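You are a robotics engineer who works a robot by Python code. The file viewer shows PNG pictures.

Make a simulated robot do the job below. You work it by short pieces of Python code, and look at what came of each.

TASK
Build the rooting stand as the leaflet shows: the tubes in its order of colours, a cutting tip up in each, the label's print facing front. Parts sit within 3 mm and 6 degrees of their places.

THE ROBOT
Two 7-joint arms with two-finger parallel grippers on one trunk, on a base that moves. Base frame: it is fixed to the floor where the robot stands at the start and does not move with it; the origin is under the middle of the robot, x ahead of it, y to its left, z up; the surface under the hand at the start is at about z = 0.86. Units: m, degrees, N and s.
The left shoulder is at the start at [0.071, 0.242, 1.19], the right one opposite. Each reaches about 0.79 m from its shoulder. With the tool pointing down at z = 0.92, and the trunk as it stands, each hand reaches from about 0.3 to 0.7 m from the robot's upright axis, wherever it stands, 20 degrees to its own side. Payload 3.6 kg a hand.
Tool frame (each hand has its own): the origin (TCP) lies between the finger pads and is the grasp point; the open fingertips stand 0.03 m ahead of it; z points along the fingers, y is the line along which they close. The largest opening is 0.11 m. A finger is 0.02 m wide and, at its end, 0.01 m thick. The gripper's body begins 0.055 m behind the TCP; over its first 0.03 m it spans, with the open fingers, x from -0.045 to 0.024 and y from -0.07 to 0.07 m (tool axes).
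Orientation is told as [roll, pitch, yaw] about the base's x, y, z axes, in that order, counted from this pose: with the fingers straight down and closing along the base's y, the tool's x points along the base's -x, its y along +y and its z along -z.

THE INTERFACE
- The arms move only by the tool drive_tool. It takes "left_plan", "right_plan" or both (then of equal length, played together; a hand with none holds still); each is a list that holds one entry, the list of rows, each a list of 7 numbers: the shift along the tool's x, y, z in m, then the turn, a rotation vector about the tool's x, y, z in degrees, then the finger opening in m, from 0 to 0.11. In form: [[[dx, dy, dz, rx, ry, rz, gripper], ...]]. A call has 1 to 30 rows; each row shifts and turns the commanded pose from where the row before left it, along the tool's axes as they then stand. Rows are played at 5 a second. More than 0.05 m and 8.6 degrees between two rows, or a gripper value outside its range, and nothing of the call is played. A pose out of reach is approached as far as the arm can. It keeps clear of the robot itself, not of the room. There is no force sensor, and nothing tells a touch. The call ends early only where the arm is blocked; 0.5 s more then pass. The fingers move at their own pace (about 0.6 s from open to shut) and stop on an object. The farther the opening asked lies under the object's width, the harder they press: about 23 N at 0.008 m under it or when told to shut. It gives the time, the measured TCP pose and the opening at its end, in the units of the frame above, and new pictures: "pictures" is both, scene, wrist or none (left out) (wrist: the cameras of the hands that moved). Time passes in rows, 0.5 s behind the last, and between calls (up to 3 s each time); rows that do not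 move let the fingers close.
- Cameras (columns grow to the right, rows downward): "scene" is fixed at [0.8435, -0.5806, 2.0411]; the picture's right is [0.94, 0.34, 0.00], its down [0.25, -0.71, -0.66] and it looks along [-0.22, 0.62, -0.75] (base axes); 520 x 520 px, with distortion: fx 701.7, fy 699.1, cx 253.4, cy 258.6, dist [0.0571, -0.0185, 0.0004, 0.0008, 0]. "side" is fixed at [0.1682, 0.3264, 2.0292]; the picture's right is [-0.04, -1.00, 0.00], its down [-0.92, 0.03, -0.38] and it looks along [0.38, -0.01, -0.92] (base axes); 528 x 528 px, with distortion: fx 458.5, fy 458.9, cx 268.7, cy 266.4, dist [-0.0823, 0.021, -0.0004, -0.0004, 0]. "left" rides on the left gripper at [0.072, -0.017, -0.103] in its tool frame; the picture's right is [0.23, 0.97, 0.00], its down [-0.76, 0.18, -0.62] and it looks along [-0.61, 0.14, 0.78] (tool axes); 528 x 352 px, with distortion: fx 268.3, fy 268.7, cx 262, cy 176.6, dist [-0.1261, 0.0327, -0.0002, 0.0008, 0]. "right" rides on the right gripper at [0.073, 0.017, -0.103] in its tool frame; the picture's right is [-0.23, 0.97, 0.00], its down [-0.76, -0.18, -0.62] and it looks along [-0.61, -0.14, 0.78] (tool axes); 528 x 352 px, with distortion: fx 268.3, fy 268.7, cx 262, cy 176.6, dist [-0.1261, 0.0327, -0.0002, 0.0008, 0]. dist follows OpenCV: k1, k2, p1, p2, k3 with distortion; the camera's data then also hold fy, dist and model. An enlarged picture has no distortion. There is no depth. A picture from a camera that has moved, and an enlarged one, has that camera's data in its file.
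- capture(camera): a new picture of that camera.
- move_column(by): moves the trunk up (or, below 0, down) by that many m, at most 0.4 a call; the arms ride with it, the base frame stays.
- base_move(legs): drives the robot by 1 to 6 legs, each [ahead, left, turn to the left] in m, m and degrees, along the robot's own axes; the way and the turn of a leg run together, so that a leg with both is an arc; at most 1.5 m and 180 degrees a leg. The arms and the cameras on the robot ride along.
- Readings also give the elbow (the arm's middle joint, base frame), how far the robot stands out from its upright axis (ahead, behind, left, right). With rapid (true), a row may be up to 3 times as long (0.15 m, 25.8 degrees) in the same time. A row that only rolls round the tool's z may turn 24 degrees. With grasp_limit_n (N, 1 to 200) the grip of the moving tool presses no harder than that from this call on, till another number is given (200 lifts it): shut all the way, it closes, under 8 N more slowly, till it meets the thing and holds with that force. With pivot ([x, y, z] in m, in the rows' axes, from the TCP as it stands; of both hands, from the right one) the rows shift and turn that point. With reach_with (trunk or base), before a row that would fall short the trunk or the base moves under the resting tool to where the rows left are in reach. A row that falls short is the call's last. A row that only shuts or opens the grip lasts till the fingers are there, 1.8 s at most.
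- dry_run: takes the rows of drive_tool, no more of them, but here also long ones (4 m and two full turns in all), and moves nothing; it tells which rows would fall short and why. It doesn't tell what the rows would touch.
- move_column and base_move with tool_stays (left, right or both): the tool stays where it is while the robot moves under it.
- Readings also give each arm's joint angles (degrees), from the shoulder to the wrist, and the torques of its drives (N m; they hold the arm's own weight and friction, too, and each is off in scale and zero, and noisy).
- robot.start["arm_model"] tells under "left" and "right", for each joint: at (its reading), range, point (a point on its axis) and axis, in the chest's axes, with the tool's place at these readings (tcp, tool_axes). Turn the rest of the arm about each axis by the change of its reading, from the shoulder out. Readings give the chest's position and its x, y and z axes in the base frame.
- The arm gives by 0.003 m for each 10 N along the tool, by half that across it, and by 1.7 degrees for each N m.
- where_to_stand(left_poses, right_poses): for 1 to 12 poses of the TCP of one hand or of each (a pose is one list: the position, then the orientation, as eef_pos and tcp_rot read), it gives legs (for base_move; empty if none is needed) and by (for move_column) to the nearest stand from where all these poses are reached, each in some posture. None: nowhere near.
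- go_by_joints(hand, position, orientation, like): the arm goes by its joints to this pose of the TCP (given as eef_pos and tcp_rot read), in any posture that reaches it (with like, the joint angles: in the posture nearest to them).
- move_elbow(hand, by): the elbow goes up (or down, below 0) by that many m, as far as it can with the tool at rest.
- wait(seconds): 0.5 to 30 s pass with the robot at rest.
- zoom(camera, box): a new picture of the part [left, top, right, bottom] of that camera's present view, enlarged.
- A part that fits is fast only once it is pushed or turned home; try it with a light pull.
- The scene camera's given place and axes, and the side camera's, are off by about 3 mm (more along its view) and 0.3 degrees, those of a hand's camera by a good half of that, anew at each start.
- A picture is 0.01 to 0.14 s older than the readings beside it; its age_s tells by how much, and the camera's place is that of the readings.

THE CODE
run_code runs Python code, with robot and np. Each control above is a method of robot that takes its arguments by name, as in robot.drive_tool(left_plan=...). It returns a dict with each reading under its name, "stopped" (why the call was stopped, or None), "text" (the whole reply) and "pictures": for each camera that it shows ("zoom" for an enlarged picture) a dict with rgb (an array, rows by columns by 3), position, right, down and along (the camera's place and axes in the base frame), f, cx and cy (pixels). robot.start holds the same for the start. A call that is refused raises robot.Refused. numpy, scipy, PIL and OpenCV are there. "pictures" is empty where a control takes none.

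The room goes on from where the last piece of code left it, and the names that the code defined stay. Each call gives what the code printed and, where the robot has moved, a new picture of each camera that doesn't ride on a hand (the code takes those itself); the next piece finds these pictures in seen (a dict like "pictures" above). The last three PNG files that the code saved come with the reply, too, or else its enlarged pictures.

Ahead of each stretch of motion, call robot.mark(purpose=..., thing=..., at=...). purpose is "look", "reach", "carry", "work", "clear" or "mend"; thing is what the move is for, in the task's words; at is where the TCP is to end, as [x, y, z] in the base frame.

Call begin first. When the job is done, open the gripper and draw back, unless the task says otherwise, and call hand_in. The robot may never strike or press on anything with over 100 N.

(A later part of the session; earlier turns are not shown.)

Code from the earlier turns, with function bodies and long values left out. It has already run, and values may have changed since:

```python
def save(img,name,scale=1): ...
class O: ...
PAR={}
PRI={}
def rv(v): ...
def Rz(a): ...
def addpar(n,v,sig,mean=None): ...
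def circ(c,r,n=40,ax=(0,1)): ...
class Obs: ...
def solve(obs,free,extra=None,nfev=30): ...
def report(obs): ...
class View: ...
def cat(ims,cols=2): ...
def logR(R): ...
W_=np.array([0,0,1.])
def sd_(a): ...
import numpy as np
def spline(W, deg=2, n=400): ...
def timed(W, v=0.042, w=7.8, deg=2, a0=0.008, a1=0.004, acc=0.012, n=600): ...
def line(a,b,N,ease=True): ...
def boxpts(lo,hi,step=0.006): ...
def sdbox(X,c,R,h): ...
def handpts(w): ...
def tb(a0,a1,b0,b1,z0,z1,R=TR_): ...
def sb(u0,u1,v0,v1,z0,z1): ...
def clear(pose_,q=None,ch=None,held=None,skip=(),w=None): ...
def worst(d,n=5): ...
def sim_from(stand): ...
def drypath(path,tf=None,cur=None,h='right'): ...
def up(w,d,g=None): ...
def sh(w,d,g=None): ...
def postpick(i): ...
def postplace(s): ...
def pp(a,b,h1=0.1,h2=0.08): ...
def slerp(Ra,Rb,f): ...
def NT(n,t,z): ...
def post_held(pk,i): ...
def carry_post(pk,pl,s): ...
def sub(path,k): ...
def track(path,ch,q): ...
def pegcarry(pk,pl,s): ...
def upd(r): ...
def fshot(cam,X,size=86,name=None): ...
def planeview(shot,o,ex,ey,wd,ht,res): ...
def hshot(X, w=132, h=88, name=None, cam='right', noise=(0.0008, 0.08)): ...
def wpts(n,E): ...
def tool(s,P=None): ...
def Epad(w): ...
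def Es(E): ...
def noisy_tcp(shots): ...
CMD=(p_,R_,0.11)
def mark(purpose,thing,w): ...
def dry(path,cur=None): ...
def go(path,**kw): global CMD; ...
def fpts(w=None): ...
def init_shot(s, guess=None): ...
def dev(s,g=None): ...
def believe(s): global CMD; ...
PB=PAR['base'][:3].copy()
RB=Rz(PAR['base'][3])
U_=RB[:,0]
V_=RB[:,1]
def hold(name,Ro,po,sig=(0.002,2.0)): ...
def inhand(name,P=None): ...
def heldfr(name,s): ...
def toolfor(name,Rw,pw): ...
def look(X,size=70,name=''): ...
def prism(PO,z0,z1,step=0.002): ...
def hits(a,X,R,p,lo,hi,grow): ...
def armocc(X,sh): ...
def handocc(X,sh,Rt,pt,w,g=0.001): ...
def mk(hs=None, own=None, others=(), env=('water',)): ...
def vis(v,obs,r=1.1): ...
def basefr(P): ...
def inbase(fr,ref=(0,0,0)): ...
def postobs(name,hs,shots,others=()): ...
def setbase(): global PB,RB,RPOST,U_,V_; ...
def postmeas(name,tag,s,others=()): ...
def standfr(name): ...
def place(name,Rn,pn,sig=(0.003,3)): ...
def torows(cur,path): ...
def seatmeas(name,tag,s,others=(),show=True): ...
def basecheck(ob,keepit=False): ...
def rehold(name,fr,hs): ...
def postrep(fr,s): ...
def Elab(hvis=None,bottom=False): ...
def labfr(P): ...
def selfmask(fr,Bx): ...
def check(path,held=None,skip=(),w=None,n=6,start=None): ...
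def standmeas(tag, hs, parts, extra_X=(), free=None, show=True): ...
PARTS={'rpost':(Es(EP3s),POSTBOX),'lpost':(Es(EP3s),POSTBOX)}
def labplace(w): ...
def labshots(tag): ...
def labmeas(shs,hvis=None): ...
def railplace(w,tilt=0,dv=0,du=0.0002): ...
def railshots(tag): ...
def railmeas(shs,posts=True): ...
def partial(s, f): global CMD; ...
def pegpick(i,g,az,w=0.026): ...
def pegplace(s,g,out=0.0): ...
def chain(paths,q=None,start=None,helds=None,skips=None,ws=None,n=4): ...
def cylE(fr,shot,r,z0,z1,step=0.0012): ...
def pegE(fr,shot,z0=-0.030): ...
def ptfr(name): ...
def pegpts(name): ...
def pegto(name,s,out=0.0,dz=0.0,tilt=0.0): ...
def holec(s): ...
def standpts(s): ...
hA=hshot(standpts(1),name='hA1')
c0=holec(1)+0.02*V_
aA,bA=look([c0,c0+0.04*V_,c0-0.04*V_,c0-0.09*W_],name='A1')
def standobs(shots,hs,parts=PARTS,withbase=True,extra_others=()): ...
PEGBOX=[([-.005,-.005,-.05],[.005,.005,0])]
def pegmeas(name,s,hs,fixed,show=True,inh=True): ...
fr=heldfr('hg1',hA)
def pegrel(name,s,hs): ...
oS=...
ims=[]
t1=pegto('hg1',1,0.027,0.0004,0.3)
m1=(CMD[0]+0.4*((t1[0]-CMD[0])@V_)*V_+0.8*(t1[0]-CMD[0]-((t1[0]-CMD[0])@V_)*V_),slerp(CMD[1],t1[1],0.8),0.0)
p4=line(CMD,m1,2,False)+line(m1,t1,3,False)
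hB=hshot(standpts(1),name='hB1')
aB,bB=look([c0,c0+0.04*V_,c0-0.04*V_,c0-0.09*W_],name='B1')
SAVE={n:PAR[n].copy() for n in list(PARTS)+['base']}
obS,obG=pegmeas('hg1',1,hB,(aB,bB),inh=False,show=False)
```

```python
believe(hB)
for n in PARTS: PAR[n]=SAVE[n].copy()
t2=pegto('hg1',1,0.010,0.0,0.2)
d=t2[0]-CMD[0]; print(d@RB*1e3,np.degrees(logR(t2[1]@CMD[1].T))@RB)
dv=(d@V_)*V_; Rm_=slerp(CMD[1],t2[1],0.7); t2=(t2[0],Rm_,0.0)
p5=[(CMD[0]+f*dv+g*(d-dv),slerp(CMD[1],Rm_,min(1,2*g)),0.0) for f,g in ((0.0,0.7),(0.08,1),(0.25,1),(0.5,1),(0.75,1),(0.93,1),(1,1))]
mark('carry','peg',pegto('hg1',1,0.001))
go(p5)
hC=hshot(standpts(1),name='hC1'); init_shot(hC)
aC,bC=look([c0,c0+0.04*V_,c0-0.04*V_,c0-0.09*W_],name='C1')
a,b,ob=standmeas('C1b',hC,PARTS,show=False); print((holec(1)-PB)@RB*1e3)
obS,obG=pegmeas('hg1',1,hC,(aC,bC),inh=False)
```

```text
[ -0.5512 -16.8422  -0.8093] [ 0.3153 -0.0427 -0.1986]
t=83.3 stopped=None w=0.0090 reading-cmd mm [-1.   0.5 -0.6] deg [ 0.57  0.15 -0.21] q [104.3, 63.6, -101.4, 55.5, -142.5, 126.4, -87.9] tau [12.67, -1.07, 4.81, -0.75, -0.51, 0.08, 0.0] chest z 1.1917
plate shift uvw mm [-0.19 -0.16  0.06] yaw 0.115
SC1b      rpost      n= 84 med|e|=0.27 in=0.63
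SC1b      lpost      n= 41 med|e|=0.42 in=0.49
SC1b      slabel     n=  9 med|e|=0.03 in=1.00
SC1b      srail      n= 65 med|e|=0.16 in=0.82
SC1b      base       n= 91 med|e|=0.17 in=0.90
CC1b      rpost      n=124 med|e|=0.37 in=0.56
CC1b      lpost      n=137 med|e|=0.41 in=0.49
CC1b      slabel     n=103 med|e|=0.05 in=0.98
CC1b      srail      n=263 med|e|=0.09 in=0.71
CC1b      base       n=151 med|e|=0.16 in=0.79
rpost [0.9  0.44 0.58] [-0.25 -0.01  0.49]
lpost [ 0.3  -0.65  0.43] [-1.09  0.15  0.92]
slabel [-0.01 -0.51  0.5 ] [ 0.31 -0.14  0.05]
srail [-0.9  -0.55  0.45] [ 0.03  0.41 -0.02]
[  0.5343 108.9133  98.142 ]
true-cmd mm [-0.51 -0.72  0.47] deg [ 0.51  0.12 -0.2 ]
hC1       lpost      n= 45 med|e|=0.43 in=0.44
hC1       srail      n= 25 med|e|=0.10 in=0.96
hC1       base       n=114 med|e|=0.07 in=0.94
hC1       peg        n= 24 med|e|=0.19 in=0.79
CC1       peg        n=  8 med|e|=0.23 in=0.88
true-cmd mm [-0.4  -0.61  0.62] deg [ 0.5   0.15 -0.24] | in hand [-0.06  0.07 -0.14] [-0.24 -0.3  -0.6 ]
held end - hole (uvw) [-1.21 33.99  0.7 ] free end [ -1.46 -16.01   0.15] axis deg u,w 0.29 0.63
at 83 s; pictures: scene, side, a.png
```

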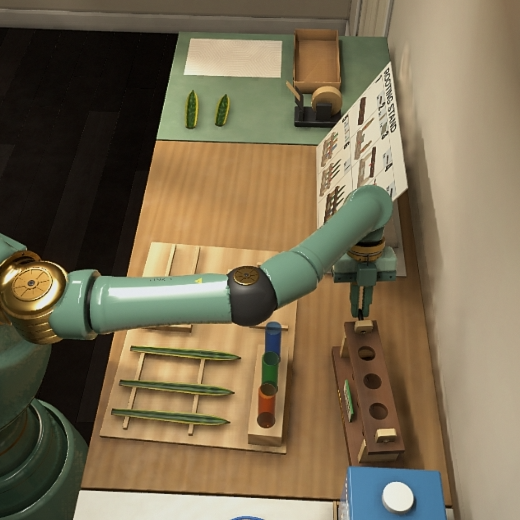

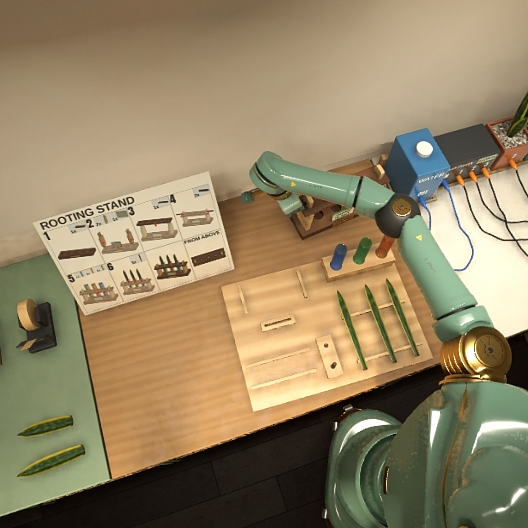

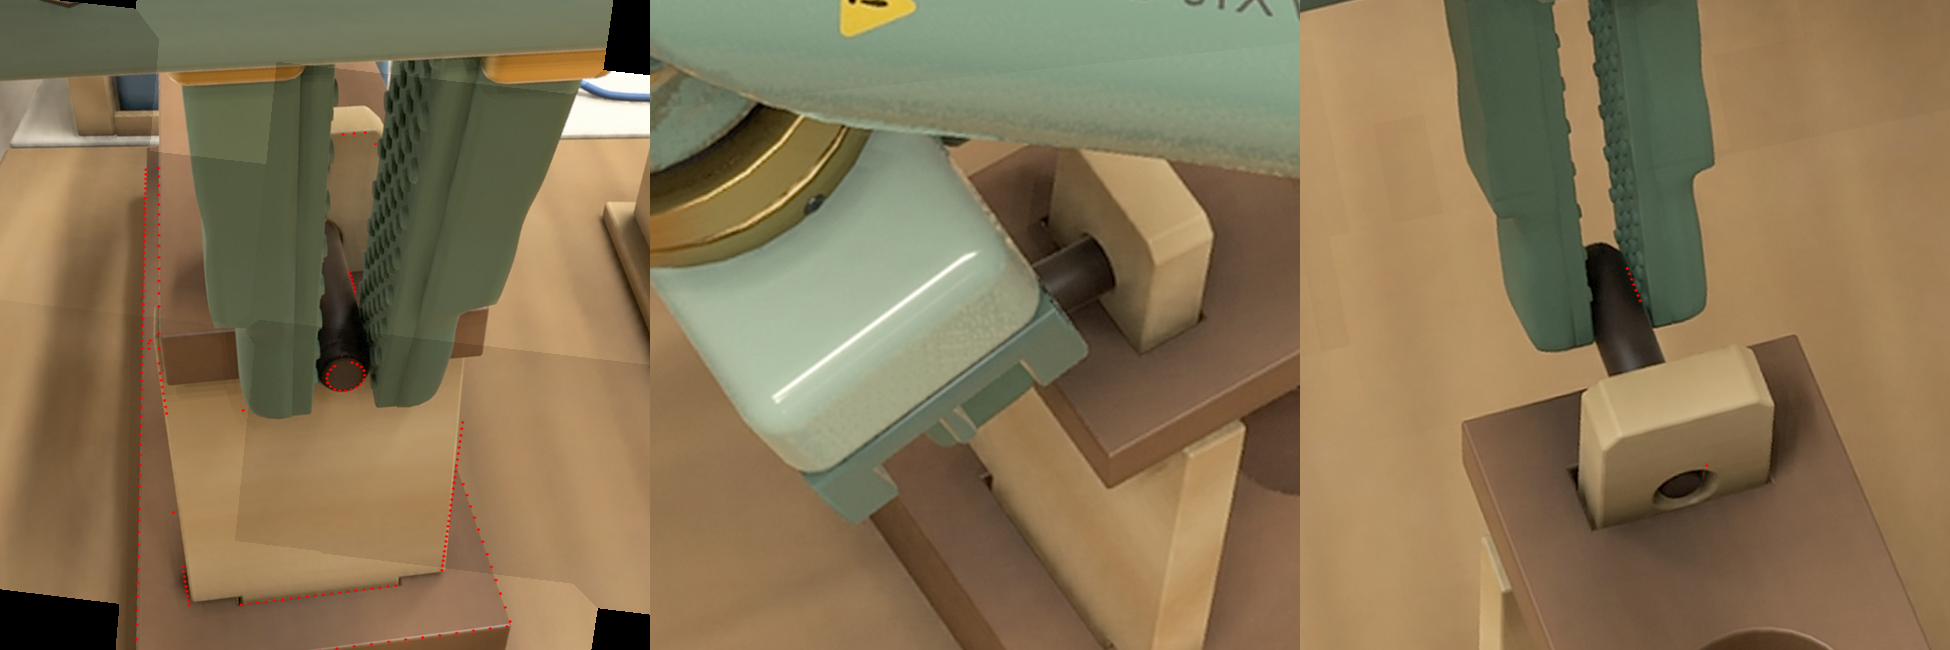

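```python
for n in PARTS: PAR[n]=SAVE[n].copy()
PAR['base']=SAVE['base'].copy(); setbase()
for n in ('lpost','rpost'):
    PAR[n][3]=np.radians(4.0); PAR[n][1]=-0.0003; PAR[n][2]+=0.0004
    PRI[n]=(np.zeros(6),np.array([.003]*3+[np.radians(6)]*3))
PAR['srail'][1]=-0.006; PRI['srail']=(np.zeros(6),np.array([.01]*3+[np.radians(3)]*3))
ob=standobs([a,b],hC)
for r_ in (0.004,0.002,0.001,0.0006):
    for o in ob: o.search(r_,thr=1.5)
    solve(ob,list(PARTS))
report(ob)
for n in PARTS: print(n,(PAR[n][:3]*1e3).round(2),np.degrees(PAR[n][3:]).round(2))
print((holec(1)-PB)@RB*1e3)
save(cat([vis(View(s_,PB+0.05*W_,0.15,1000).gam(),ob,0.8).img for s_ in (a,b)]),'a.png')
init_shot(hC); obS,obG=None,None
```

```text
SC1b      rpost      n=121 med|e|=0.11 in=0.79
SC1b      lpost      n= 87 med|e|=0.03 in=0.95
SC1b      slabel     n=  9 med|e|=0.03 in=1.00
SC1b      srail      n=111 med|e|=0.11 in=0.92
SC1b      base       n= 83 med|e|=0.44 in=0.43
CC1b      rpost      n=217 med|e|=0.09 in=0.98
CC1b      lpost      n=207 med|e|=0.06 in=0.91
CC1b      slabel     n=103 med|e|=0.05 in=0.98
CC1b      srail      n=382 med|e|=0.18 in=0.86
CC1b      base       n=100 med|e|=0.13 in=0.90
rpost [-0.2  -0.33  1.06] [ 5.09 -0.17  0.46]
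lpost [-0.83 -0.32  1.37] [ 4.96 -0.1  -0.1 ]
slabel [-0.2  -0.77  0.62] [ 0.3  -0.13  0.24]
srail [-1.28 -7.96  1.16] [0.02 0.44 0.12]
[-1.0124 98.9408 98.74  ]
at 83 s; pictures: a.png
```

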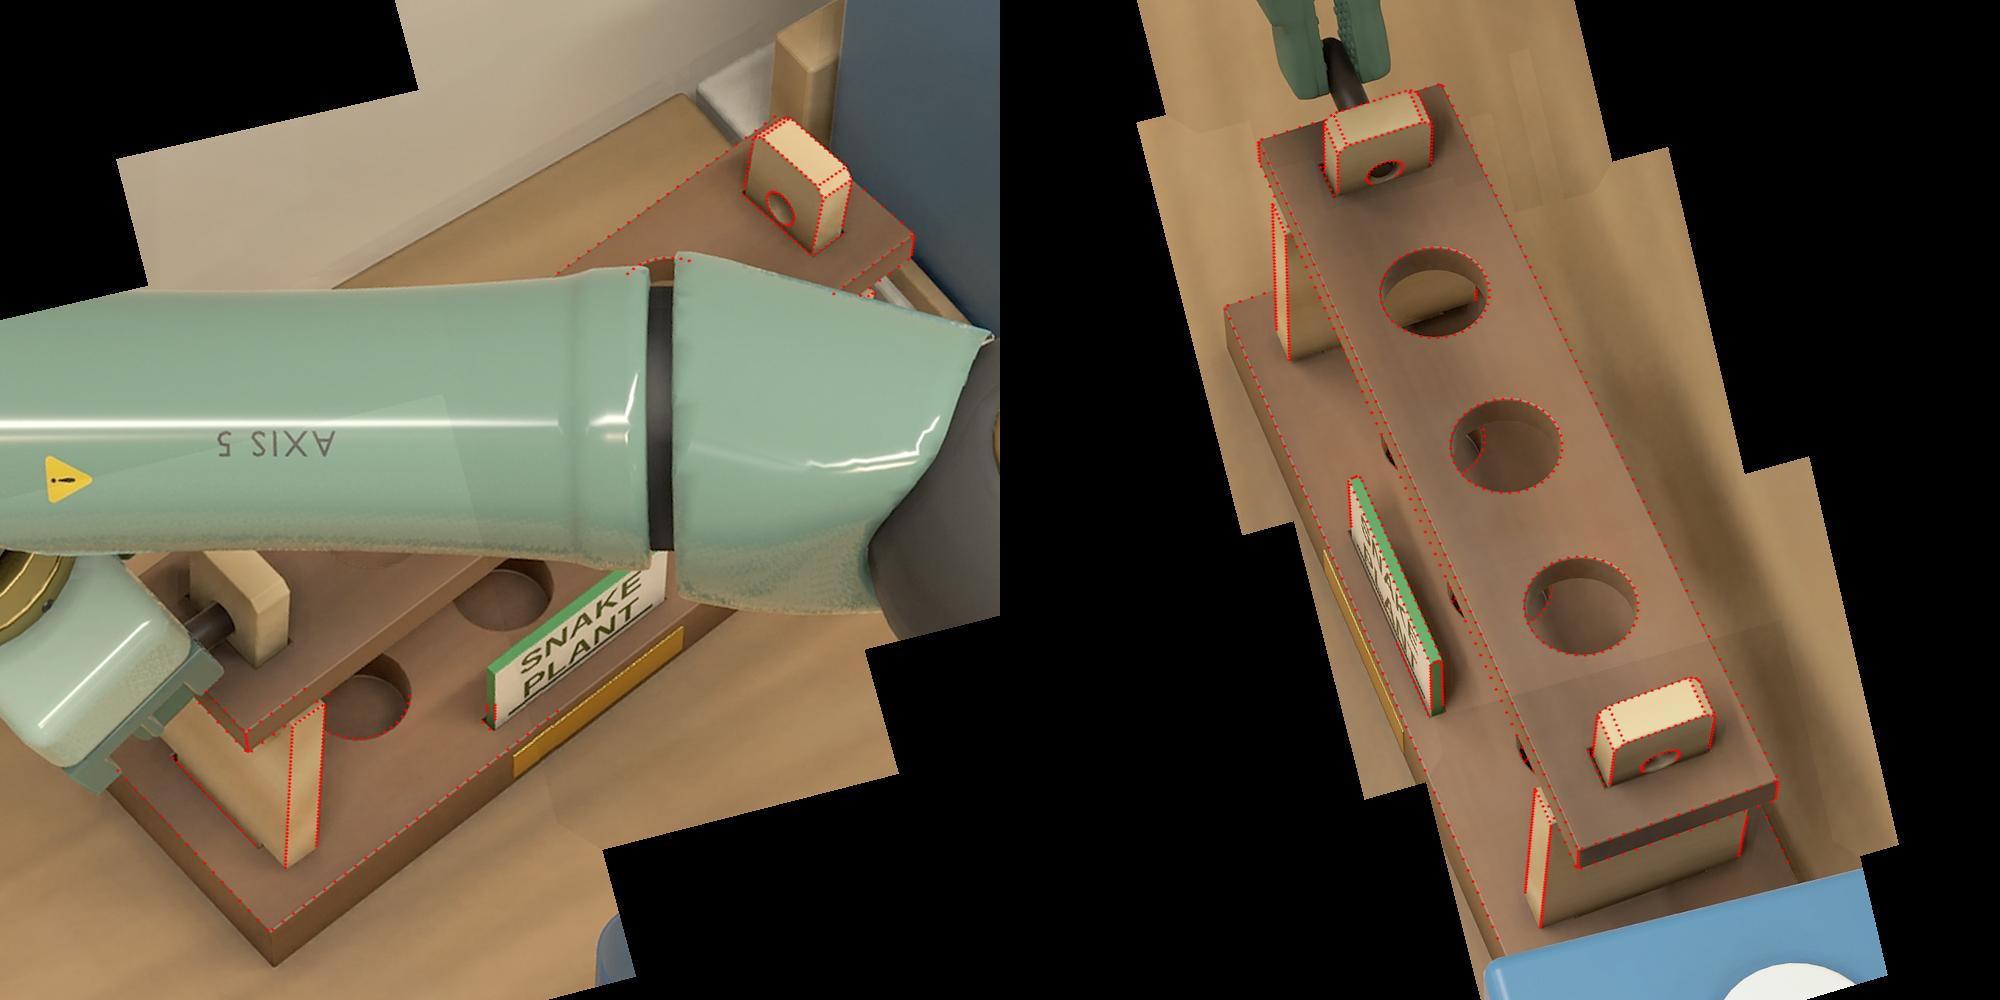

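```python
def refit(shots,hs,free=None,rngs=(0.002,0.001,0.0006),base=True,quiet=False):
    ob=standobs(shots,hs); b0=PAR['base'].copy(); PRI['base']=(b0.copy(),np.array([.003,.003,.00005,2]))
    for r_ in rngs:
        for o in ob: o.search(r_,thr=1.5)
        solve(ob,(['base'] if base else [])+list(free or PARTS))
    setbase(); d=PAR['base']-b0; print('plate shift uvw mm',(d[:3]@RB*1e3).round(2),'yaw',d[3].round(3))
    if not quiet: report(ob)
    for n in PARTS: print(n,(PAR[n][:3]*1e3).round(2),np.degrees(PAR[n][3:]).round(2))
    return ob
ob=refit([a,b],hC)
print((holec(1)-PB)@RB*1e3)
init_shot(hC)
obS,obG=pegmeas('hg1',1,hC,(aC,bC),inh=False)
fr=heldfr('hg1',hC); ims=[]
for s_ in (aC,bC,hC):
    v=View(s_,holec(1)+0.018*V_,0.03,660).gam(0.55); v.model(fr,np.vstack([cylE(fr,s_,0.005,-0.048,-0.002,0.003),circ([0,0,-0.05],0.003,12),circ([0,0,0],0.003,12)]),(0,255,0),0.9); ims.append(v.img)
save(cat(ims,3),'a.png')
```

```text
plate shift uvw mm [-0.17 -0.12 -0.  ] yaw 0.171
SC1b      rpost      n=122 med|e|=0.11 in=0.80
SC1b      lpost      n= 87 med|e|=0.03 in=0.95
SC1b      slabel     n=  9 med|e|=0.03 in=1.00
SC1b      srail      n=111 med|e|=0.11 in=0.92
SC1b      base       n= 78 med|e|=0.14 in=0.96
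CC1b      rpost      n=217 med|e|=0.09 in=0.98
CC1b      lpost      n=207 med|e|=0.07 in=0.91
CC1b      slabel     n=103 med|e|=0.05 in=0.98
CC1b      srail      n=382 med|e|=0.18 in=0.86
CC1b      base       n=131 med|e|=0.17 in=0.71
rpost [-0.25 -0.02  1.08] [ 5.18 -0.23  0.3 ]
lpost [-0.34 -0.19  1.37] [ 4.96 -0.11 -0.27]
slabel [-0.03 -0.54  0.63] [ 0.3  -0.14  0.06]
srail [-1.14 -7.83  1.16] [ 0.02  0.44 -0.05]
[-0.5492 99.069  98.7412]
true-cmd mm [-0.46 -0.41  0.69] deg [ 0.51  0.14 -0.25]
hC1       lpost      n= 93 med|e|=0.05 in=0.98
hC1       srail      n= 32 med|e|=0.20 in=0.91
hC1       base       n=103 med|e|=0.04 in=0.98
hC1       peg        n= 32 med|e|=0.08 in=0.84
CC1       peg        n= 20 med|e|=0.08 in=1.00
true-cmd mm [-0.39 -0.29  0.86] deg [ 0.51  0.18 -0.27] | in hand [-0.06  0.07 -0.14] [-0.24 -0.3  -0.6 ]
held end - hole (uvw) [-0.06 44.1   0.47] free end [-0.33 -5.89 -0.09] axis deg u,w 0.31 0.64
at 83 s; pictures: a.png
```

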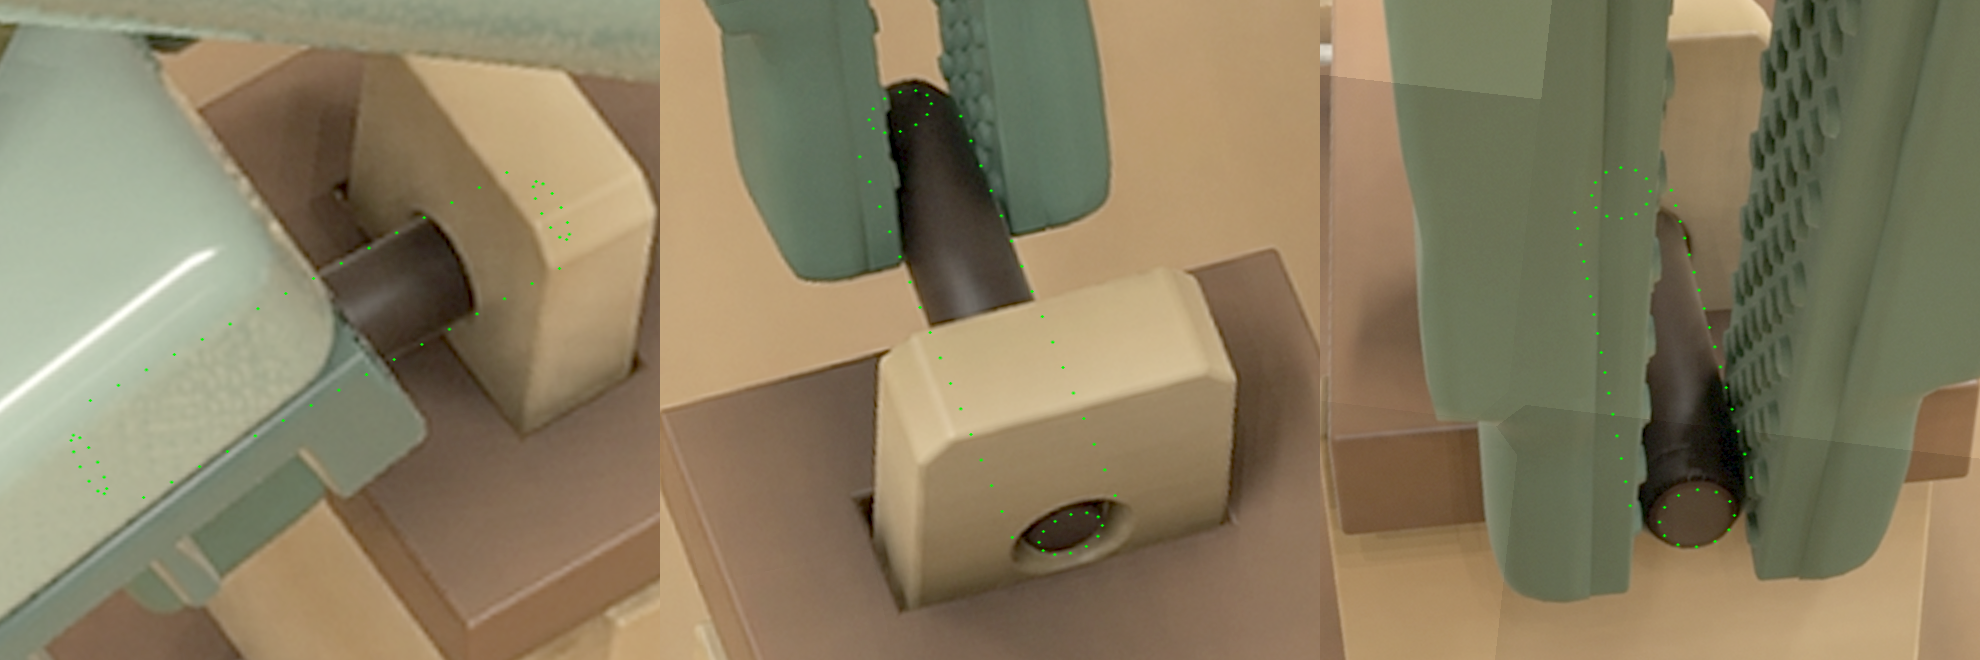

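```python
believe(hC)
t3=pegto('hg1',1,0.008,-0.0001,1.2)
d=t3[0]-CMD[0]; print(d@RB*1e3,np.degrees(logR(t3[1]@CMD[1].T))@RB)
p6=line(CMD,t3,5)
mark('work','peg',t3)
go(p6)
hD=hshot(standpts(1),name='hD1'); init_shot(hD)
Xs=[PB+v*V_+w*W_ for v in (-0.108,0,0.108) for w in (0.02,0.10)]+[c0,c0+0.03*V_]
a,b=look(Xs,name='D1')
ob=refit([a,b],hD,quiet=True); print((holec(1)-PB)@RB*1e3)
obS,obG=pegmeas('hg1',1,hD,(a,b),inh=False,show=False)
def pegshow(name,hs,fixed,s):
    fr=heldfr(name,hs); ims=[]
    for s_ in list(fixed)+[hs]:
        v=View(s_,holec(s)+s*0.010*V_,0.033,660).gam(0.55); v.model(fr,np.vstack([cylE(fr,s_,0.005,-0.048,-0.002,0.003),circ([0,0,-0.05],0.003,12),circ([0,0,0],0.003,12)]),(0,255,0),0.9); ims.append(v.img)
    save(cat(ims,3),'a.png')
pegshow('hg1',hD,(a,b),1)
```

```text
[  0.0586 -11.3508   0.1404] [0.5587 0.0168 0.3129]
t=84.6 stopped=None w=0.0090 reading-cmd mm [-1.1 -0.3 -1.1] deg [-0.34  0.29  0.18] q [104.6, 65.5, -101.5, 56.9, -142.3, 126.2, -88.8] tau [12.17, -1.4, 5.01, -0.7, -0.45, -0.22, -0.01] chest z 1.1917
plate shift uvw mm [-0.01  0.05  0.  ] yaw 0.014
rpost [-0.48 -0.34  1.02] [ 3.74 -0.13  0.4 ]
lpost [-0.34 -0.11  1.27] [ 3.82 -0.1  -0.23]
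slabel [-0.03 -0.54  0.49] [ 0.2  -0.05  0.06]
srail [-1.13 -6.    1.09] [ 0.02  0.29 -0.09]
[ -0.5243 101.0765  98.7846]
true-cmd mm [-0.64  0.15 -0.28] deg [-0.37  0.2   0.14]
hD1       lpost      n= 70 med|e|=0.05 in=1.00
hD1       srail      n= 48 med|e|=0.16 in=0.90
hD1       base       n= 98 med|e|=0.07 in=0.98
hD1       peg        n= 22 med|e|=0.26 in=0.77
CD1       peg        n= 22 med|e|=0.04 in=1.00
true-cmd mm [-0.6   0.26 -0.13] deg [-0.38  0.22  0.11] | in hand [-0.06  0.07 -0.14] [-0.24 -0.3  -0.6 ]
held end - hole (uvw) [-0.58 31.3   0.43] free end [ -0.5  -18.7   -0.39] axis deg u,w -0.09 0.93
at 85 s; pictures: scene, side, a.png
```

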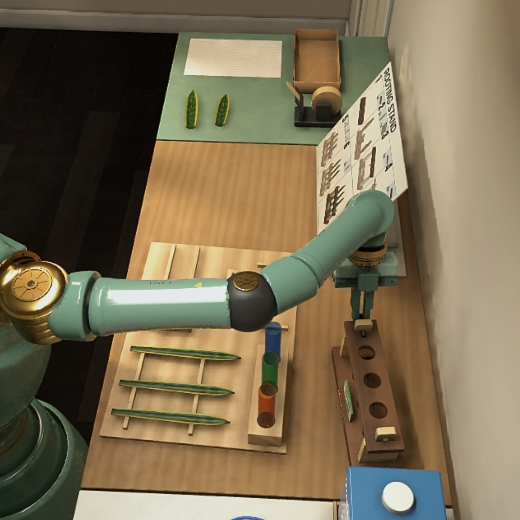

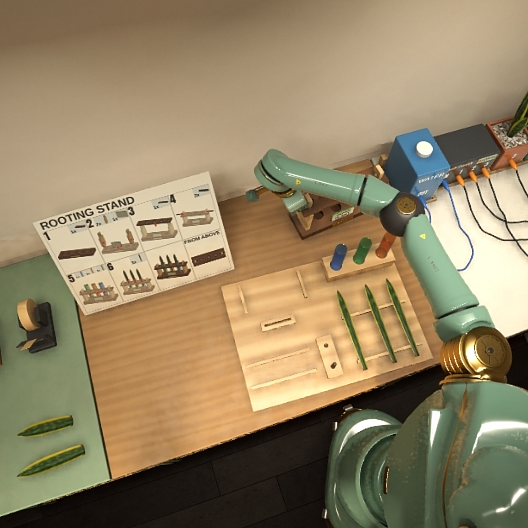

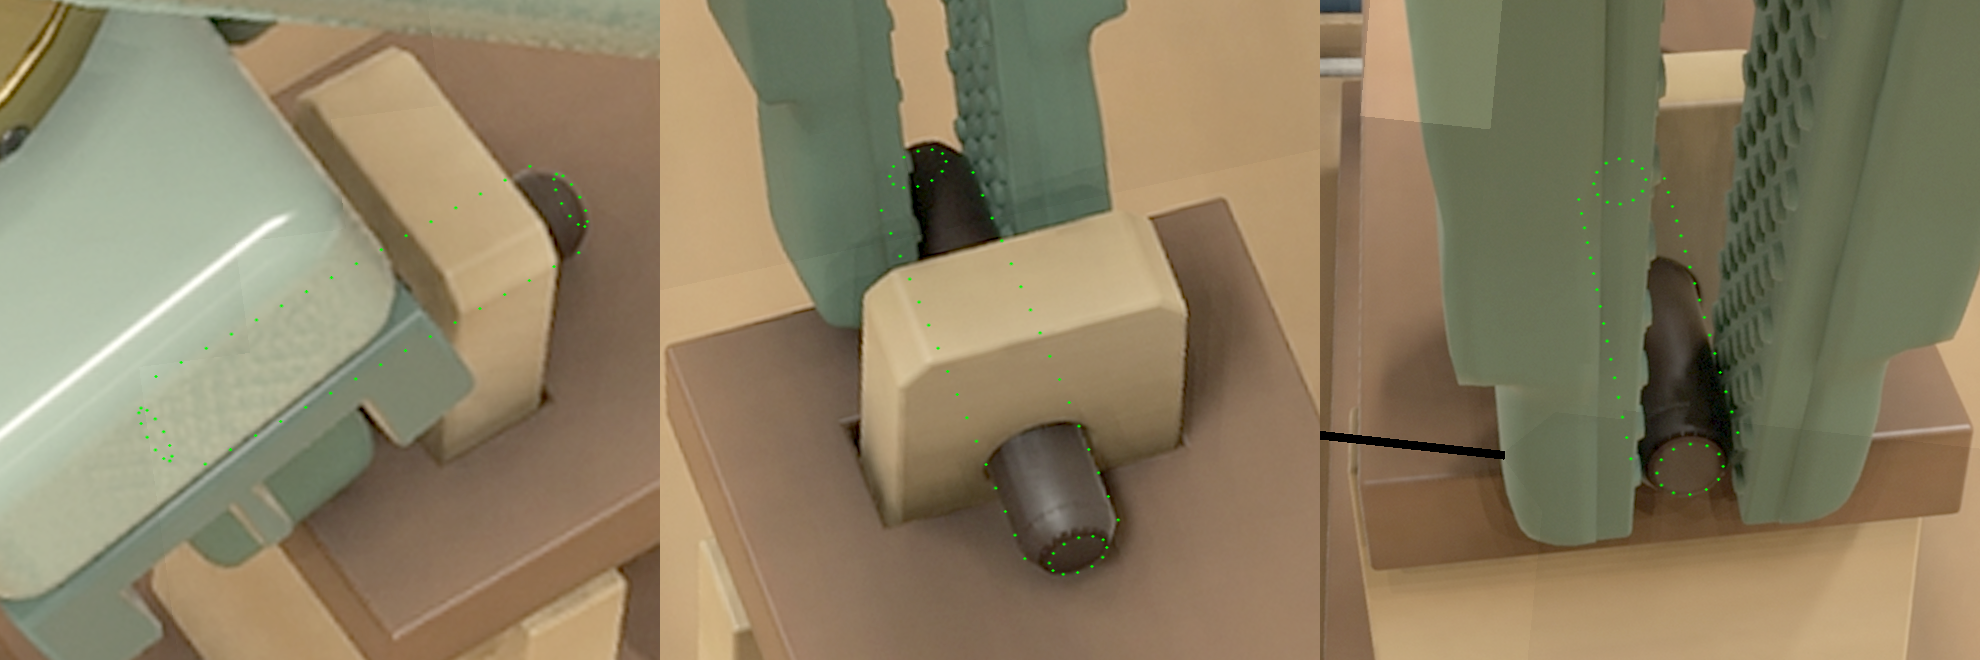

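```python
believe(hD)
t4=sh(CMD,-0.0053*V_+0.0008*U_+0.0001*W_)
p7=[sh(CMD,-0.0008*V_+0.0006*U_),sh(CMD,-0.003*V_+0.0008*U_+0.0001*W_),t4]
mark('work','peg',t4)
go(p7)
hE=hshot(standpts(1),name='hE1'); init_shot(hE)
a,b=look(Xs,name='E1')
def leanfit(shots,hs,quiet=True):
    # try several leans of the frame and keep the one whose edges fit best
    best=None; keep={n:PAR[n].copy() for n in PARTS}
    for L in np.arange(-5,5.1,1.0):
        for n in ('lpost','rpost'): PAR[n]=SAVE[n].copy(); PAR[n][3]=np.radians(L); PAR[n][2]+=0.006*abs(sd_(L))
        PAR['srail']=SAVE['srail'].copy(); PAR['srail'][1]+=-0.086*sd_(L); PAR['srail'][2]+=0.011*abs(sd_(L))
        ob=[o for o in standobs([s for s in shots if s.cam=='scene'] or shots,hs,withbase=False) if o.name!='slabel']; sc=0
        for o in ob:
            o.search(0.0012,thr=1.5); sc+=len(o.X)
        if best is None or sc>best[0]: best=(sc,L,{n:PAR[n].copy() for n in PARTS})
    for n in PARTS: PAR[n]=best[2][n]
    print('lean guess',best[1]); return refit(shots,hs,quiet=quiet)
ob=leanfit([a,b],hE); print((holec(1)-PB)@RB*1e3)
obS,obG=pegmeas('hg1',1,hE,(a,b),inh=False,show=False)
pegshow('hg1',hE,(a,b),1)
```

```text
t=85.5 stopped=None w=0.0090 reading-cmd mm [-1.4  0.  -0.1] deg [-0.05  0.02 -0.04] q [105.0, 66.3, -101.7, 57.4, -142.6, 126.4, -89.1] tau [11.12, -0.69, 4.77, -0.99, -0.66, -0.11, -0.03] chest z 1.1917
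lean guess 5.0
plate shift uvw mm [ 0.12 -2.32 -0.01] yaw -0.048
rpost [-0.58 -0.32  0.12] [5.14 0.07 0.55]
lpost [-0.28 -0.29  2.78] [ 5.31 -0.08 -0.3 ]
slabel [-0.05 -0.28  0.32] [0.   0.01 0.08]
srail [-1.02 -8.42  1.69] [ 0.39  0.31 -0.08]
[ -0.4503  98.3761 100.0941]
true-cmd mm [-0.64  0.03  0.84] deg [-0.01 -0.02  0.01]
hE1       lpost      n= 70 med|e|=0.05 in=0.96
hE1       srail      n= 48 med|e|=0.14 in=0.98
hE1       base       n=102 med|e|=0.05 in=0.97
hE1       peg        n= 22 med|e|=0.29 in=0.91
CE1       peg        n= 22 med|e|=0.05 in=1.00
true-cmd mm [-0.59  0.2   0.84] deg [-0.07 -0.   -0.02] | in hand [-0.06  0.07 -0.14] [-0.24 -0.3  -0.6 ]
held end - hole (uvw) [-0.55 31.4   0.07] free end [ -0.45 -18.6   -0.69] axis deg u,w -0.12 0.87
at 86 s; pictures: scene, side, a.png
```

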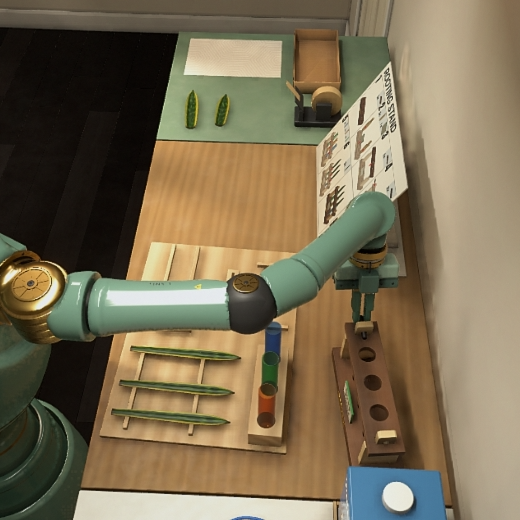

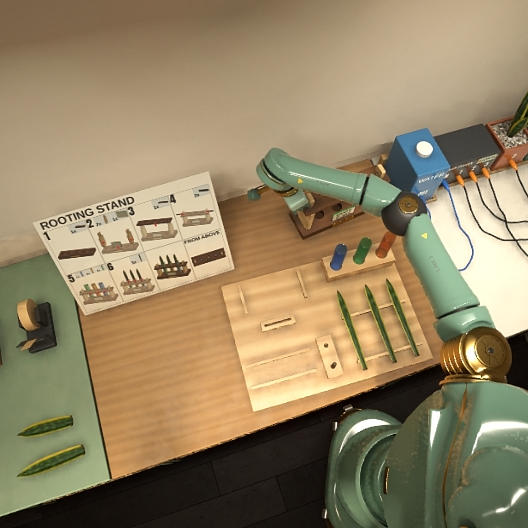

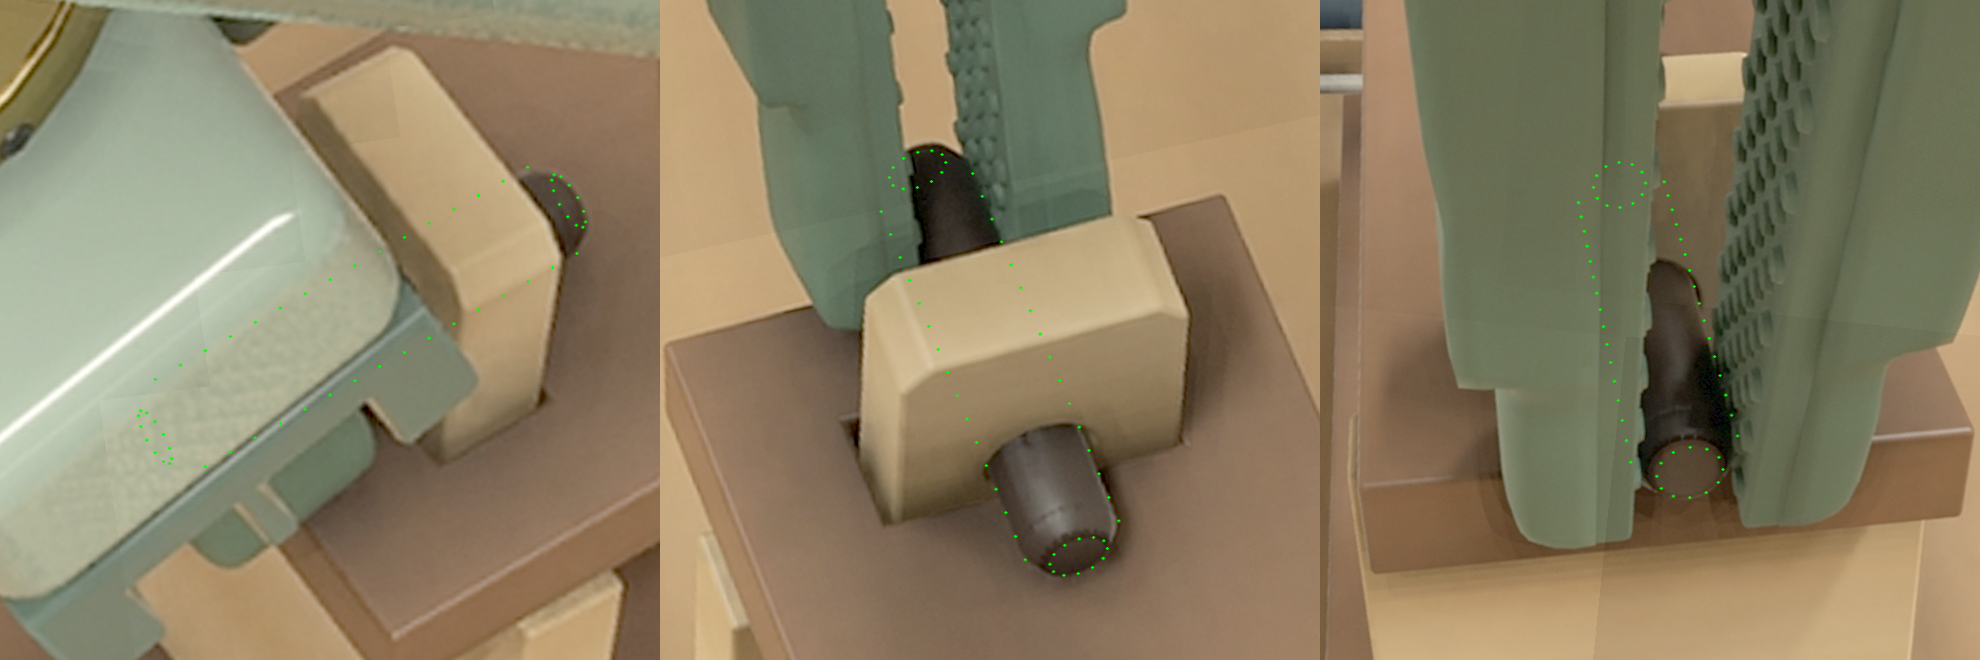

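```python
addpar('btilt',np.zeros(2),[np.radians(1)]*2)
def basefr(P): return Rz(P['base'][3])@rv(np.r_[P['btilt'],0]),P['base'][:3]
def joint(name,s,hs,fixed,tilt=True,inh=True,rngs=(0.001,0.0006,0.0005)):
    b0=PAR['base'].copy(); PRI['base']=(b0.copy(),np.array([.003,.003,.002 if tilt else .00005,2]))
    fr=heldfr(name,hs); oth=[(standfr(n),PARTS[n][1]) for n in PARTS]
    for r_ in rngs:
        ob=standobs([hs]+list(fixed),hs,extra_others=[(fr,PEGBOX)])
        for s_ in [hs]+list(fixed):
            E=cylE(fr,s_,0.0049,-0.047,-0.003)
            if s_ is hs: E=np.vstack([E,circ([0,0,0],0.0031,20)])
            ob.append(Obs(s_,fr,E,name='peg',sig=0.00015,mask=mk(hs,None,oth)))
        for o in ob: o.search(r_,thr=1.5)
        solve(ob,['base',hs.key]+(['btilt'] if tilt else [])+list(PARTS)+([name] if inh else []),noisy_tcp([hs]))
    setbase(); d=PAR['base']-b0; print('plate shift',(d[:3]@RB*1e3).round(2),'yaw',d[3].round(3),'tilt',np.degrees(PAR['btilt']).round(2))
    for n in PARTS: print(' ',n,(PAR[n][:3]*1e3).round(2),np.degrees(PAR[n][3:]).round(2))
    print(dev(hs),'| in hand',(PAR[name][:3]*1e3).round(2),np.degrees(PAR[name][3:]).round(2)); pegrel(name,s,hs)
    R,p=tool(hs); F=handpts(0.0098)['finger']@R.T+p
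    for n in ('srail','lpost' if s>0 else 'rpost'):
        Rr,pr=standfr(n)(PAR); print('  finger to',n,min(float(sdbox(F,pr+Rr@((np.array(lo)+hi)/2),Rr,(np.array(hi)-lo)/2).min()) for lo,hi in PARTS[n][1])*1e3)
    return ob
ZB=PAR['base'][2]
ob=joint('hg1',1,hE,(a,b)); report(ob)
save(cat([vis(View(s_,PB+0.05*W_,0.15,1000).gam(),ob,0.8).img for s_ in (a,b)]),'a.png')
```

```text
plate shift [-0.03  0.11  0.24] yaw -0.028 tilt [-0.07 -0.13]
  rpost [-0.42 -0.55  0.69] [5.41 0.03 0.32]
  lpost [-0.35 -0.25  2.18] [ 5.32  0.09 -0.04]
  slabel [ 0.07 -0.45  0.16] [0.07 0.15 0.11]
  srail [-0.77 -8.69  1.49] [ 0.42  0.32 -0.09]
true-cmd mm [-0.6   0.1   0.69] deg [-0.04  0.01  0.02] | in hand [-0.18  0.25 -0.84] [-0.34  2.48 -0.76]
held end - hole (uvw) [-0.46 31.48  1.33] free end [ -0.16 -18.42  -1.88] axis deg u,w -0.35 3.68
  finger to srail 2.2915589491866877
  finger to lpost 7.443909670644969
hE1       lpost      n= 72 med|e|=0.03 in=1.00
hE1       srail      n= 49 med|e|=0.08 in=0.94
hE1       base       n= 97 med|e|=0.03 in=0.99
SE1       rpost      n=116 med|e|=0.13 in=0.82
SE1       lpost      n= 92 med|e|=0.02 in=0.92
SE1       slabel     n= 38 med|e|=0.02 in=1.00
SE1       srail      n= 99 med|e|=0.10 in=0.92
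SE1       base       n= 95 med|e|=0.17 in=1.00
CE1       rpost      n=215 med|e|=0.10 in=0.99
CE1       lpost      n=190 med|e|=0.07 in=0.95
CE1       slabel     n=103 med|e|=0.05 in=1.00
CE1       srail      n=380 med|e|=0.19 in=0.88
CE1       base       n=124 med|e|=0.12 in=0.90
hE1       peg        n= 25 med|e|=0.09 in=0.80
CE1       peg        n= 23 med|e|=0.11 in=1.00
at 86 s; pictures: a.png
```

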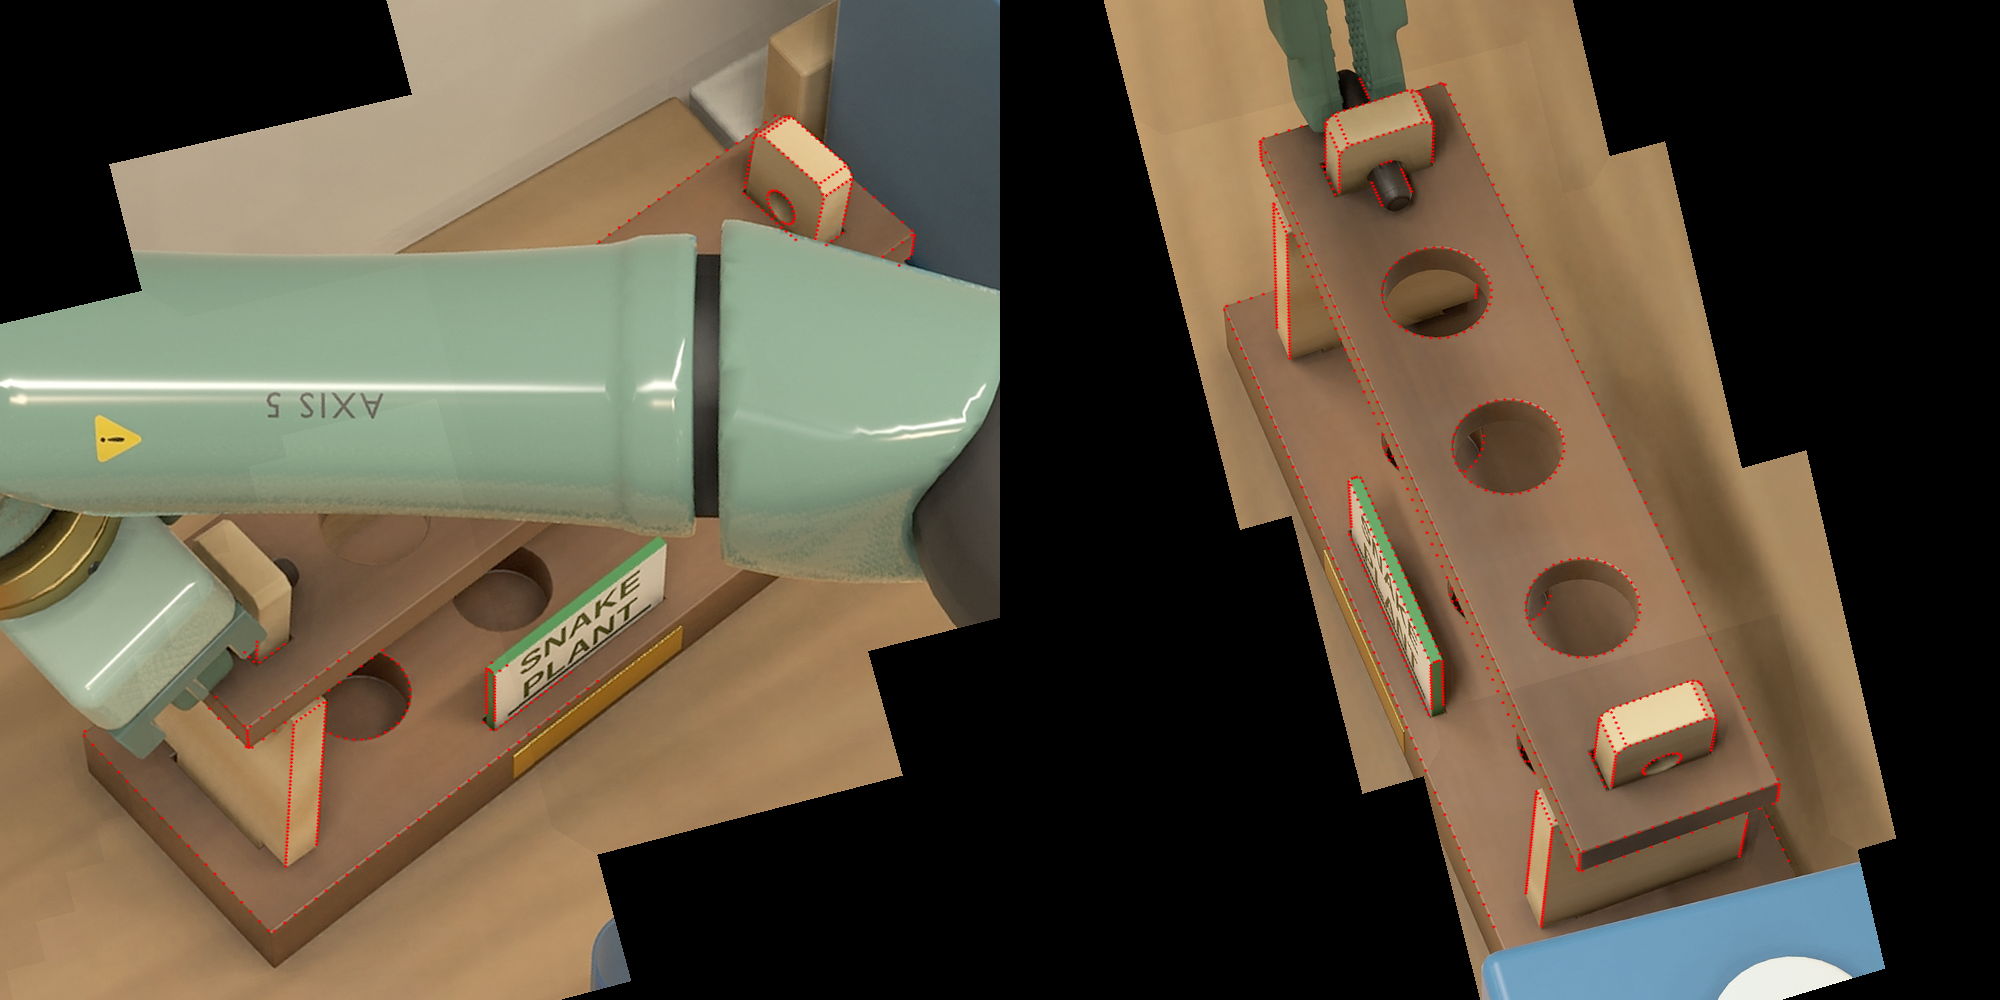

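```python
PAR['hg1'][2]=-0.0004; PAR['hg1'][4]=np.radians(0.7); pegrel('hg1',1,hE)
PAR['btilt'][:]=0; PAR['base'][2]=ZB; setbase()
believe(hE)
LEAN={n:PAR[n].copy() for n in PARTS}
for n in PARTS: PAR[n]=SAVE[n].copy()
t5=pegto('hg1',1,0.0058,-0.0002,0.0)
d=t5[0]-CMD[0]; print(d@RB*1e3,np.degrees(logR(t5[1]@CMD[1].T))@RB)
dv=(d@V_)*V_
p8=[(CMD[0]+f*dv+g*(d-dv),slerp(CMD[1],t5[1],g),0.0) for f,g in ((0.12,0.35),(0.4,0.7),(0.7,0.9),(0.92,1),(1,1))]
mark('mend','peg',t5)
go(p8)
hF=hshot(standpts(1),name='hF1'); init_shot(hF)
a,b=look(Xs,name='F1')
ob=leanfit([a,b],hF); print((holec(1)-PB)@RB*1e3)
obS,obG=pegmeas('hg1',1,hF,(a,b),inh=False,show=False)
pegshow('hg1',hF,(a,b),1)
```

```text
held end - hole (uvw) [-0.47 31.14  0.76] free end [ -0.15 -18.83  -0.9 ] axis deg u,w -0.37 1.9
[ 0.2268  9.9073 -2.4817] [-1.9019 -0.3336 -0.3727]
t=86.8 stopped=None w=0.0090 reading-cmd mm [ 1.3 -1.7 -1.5] deg [ 0.25 -0.1   0.23] q [104.3, 64.0, -102.3, 55.7, -143.2, 126.4, -88.4] tau [12.35, -2.12, 4.67, -0.58, -0.42, -0.26, 0.02] chest z 1.1917
lean guess 0.0
plate shift uvw mm [ 0.02 -0.16 -0.01] yaw 0.041
rpost [-0.45 -0.14  0.5 ] [ 0.25 -0.08  0.42]
lpost [0.06 0.08 0.83] [ 0.18 -0.04 -0.27]
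slabel [-0.06 -0.46  0.61] [ 0.28 -0.1   0.06]
srail [-0.76 -0.72  0.32] [ 0.01  0.36 -0.2 ]
[ -0.0166 107.4871  98.5679]
true-cmd mm [ 1.3  -1.18 -0.58] deg [ 0.37 -0.15  0.23]
hF1       lpost      n= 67 med|e|=0.09 in=0.93
hF1       srail      n= 51 med|e|=0.09 in=1.00
hF1       base       n= 98 med|e|=0.05 in=1.00
hF1       peg        n= 24 med|e|=0.25 in=0.83
CF1       peg        n= 19 med|e|=0.06 in=1.00
true-cmd mm [ 1.27 -1.31 -0.82] deg [ 0.37 -0.18  0.24] | in hand [-0.18  0.25 -0.4 ] [-0.34  0.7  -0.76]
held end - hole (uvw) [ 0.34 29.85 -1.42] free end [  0.52 -20.15  -1.65] axis deg u,w -0.2 0.27
at 87 s; pictures: scene, side, a.png
```

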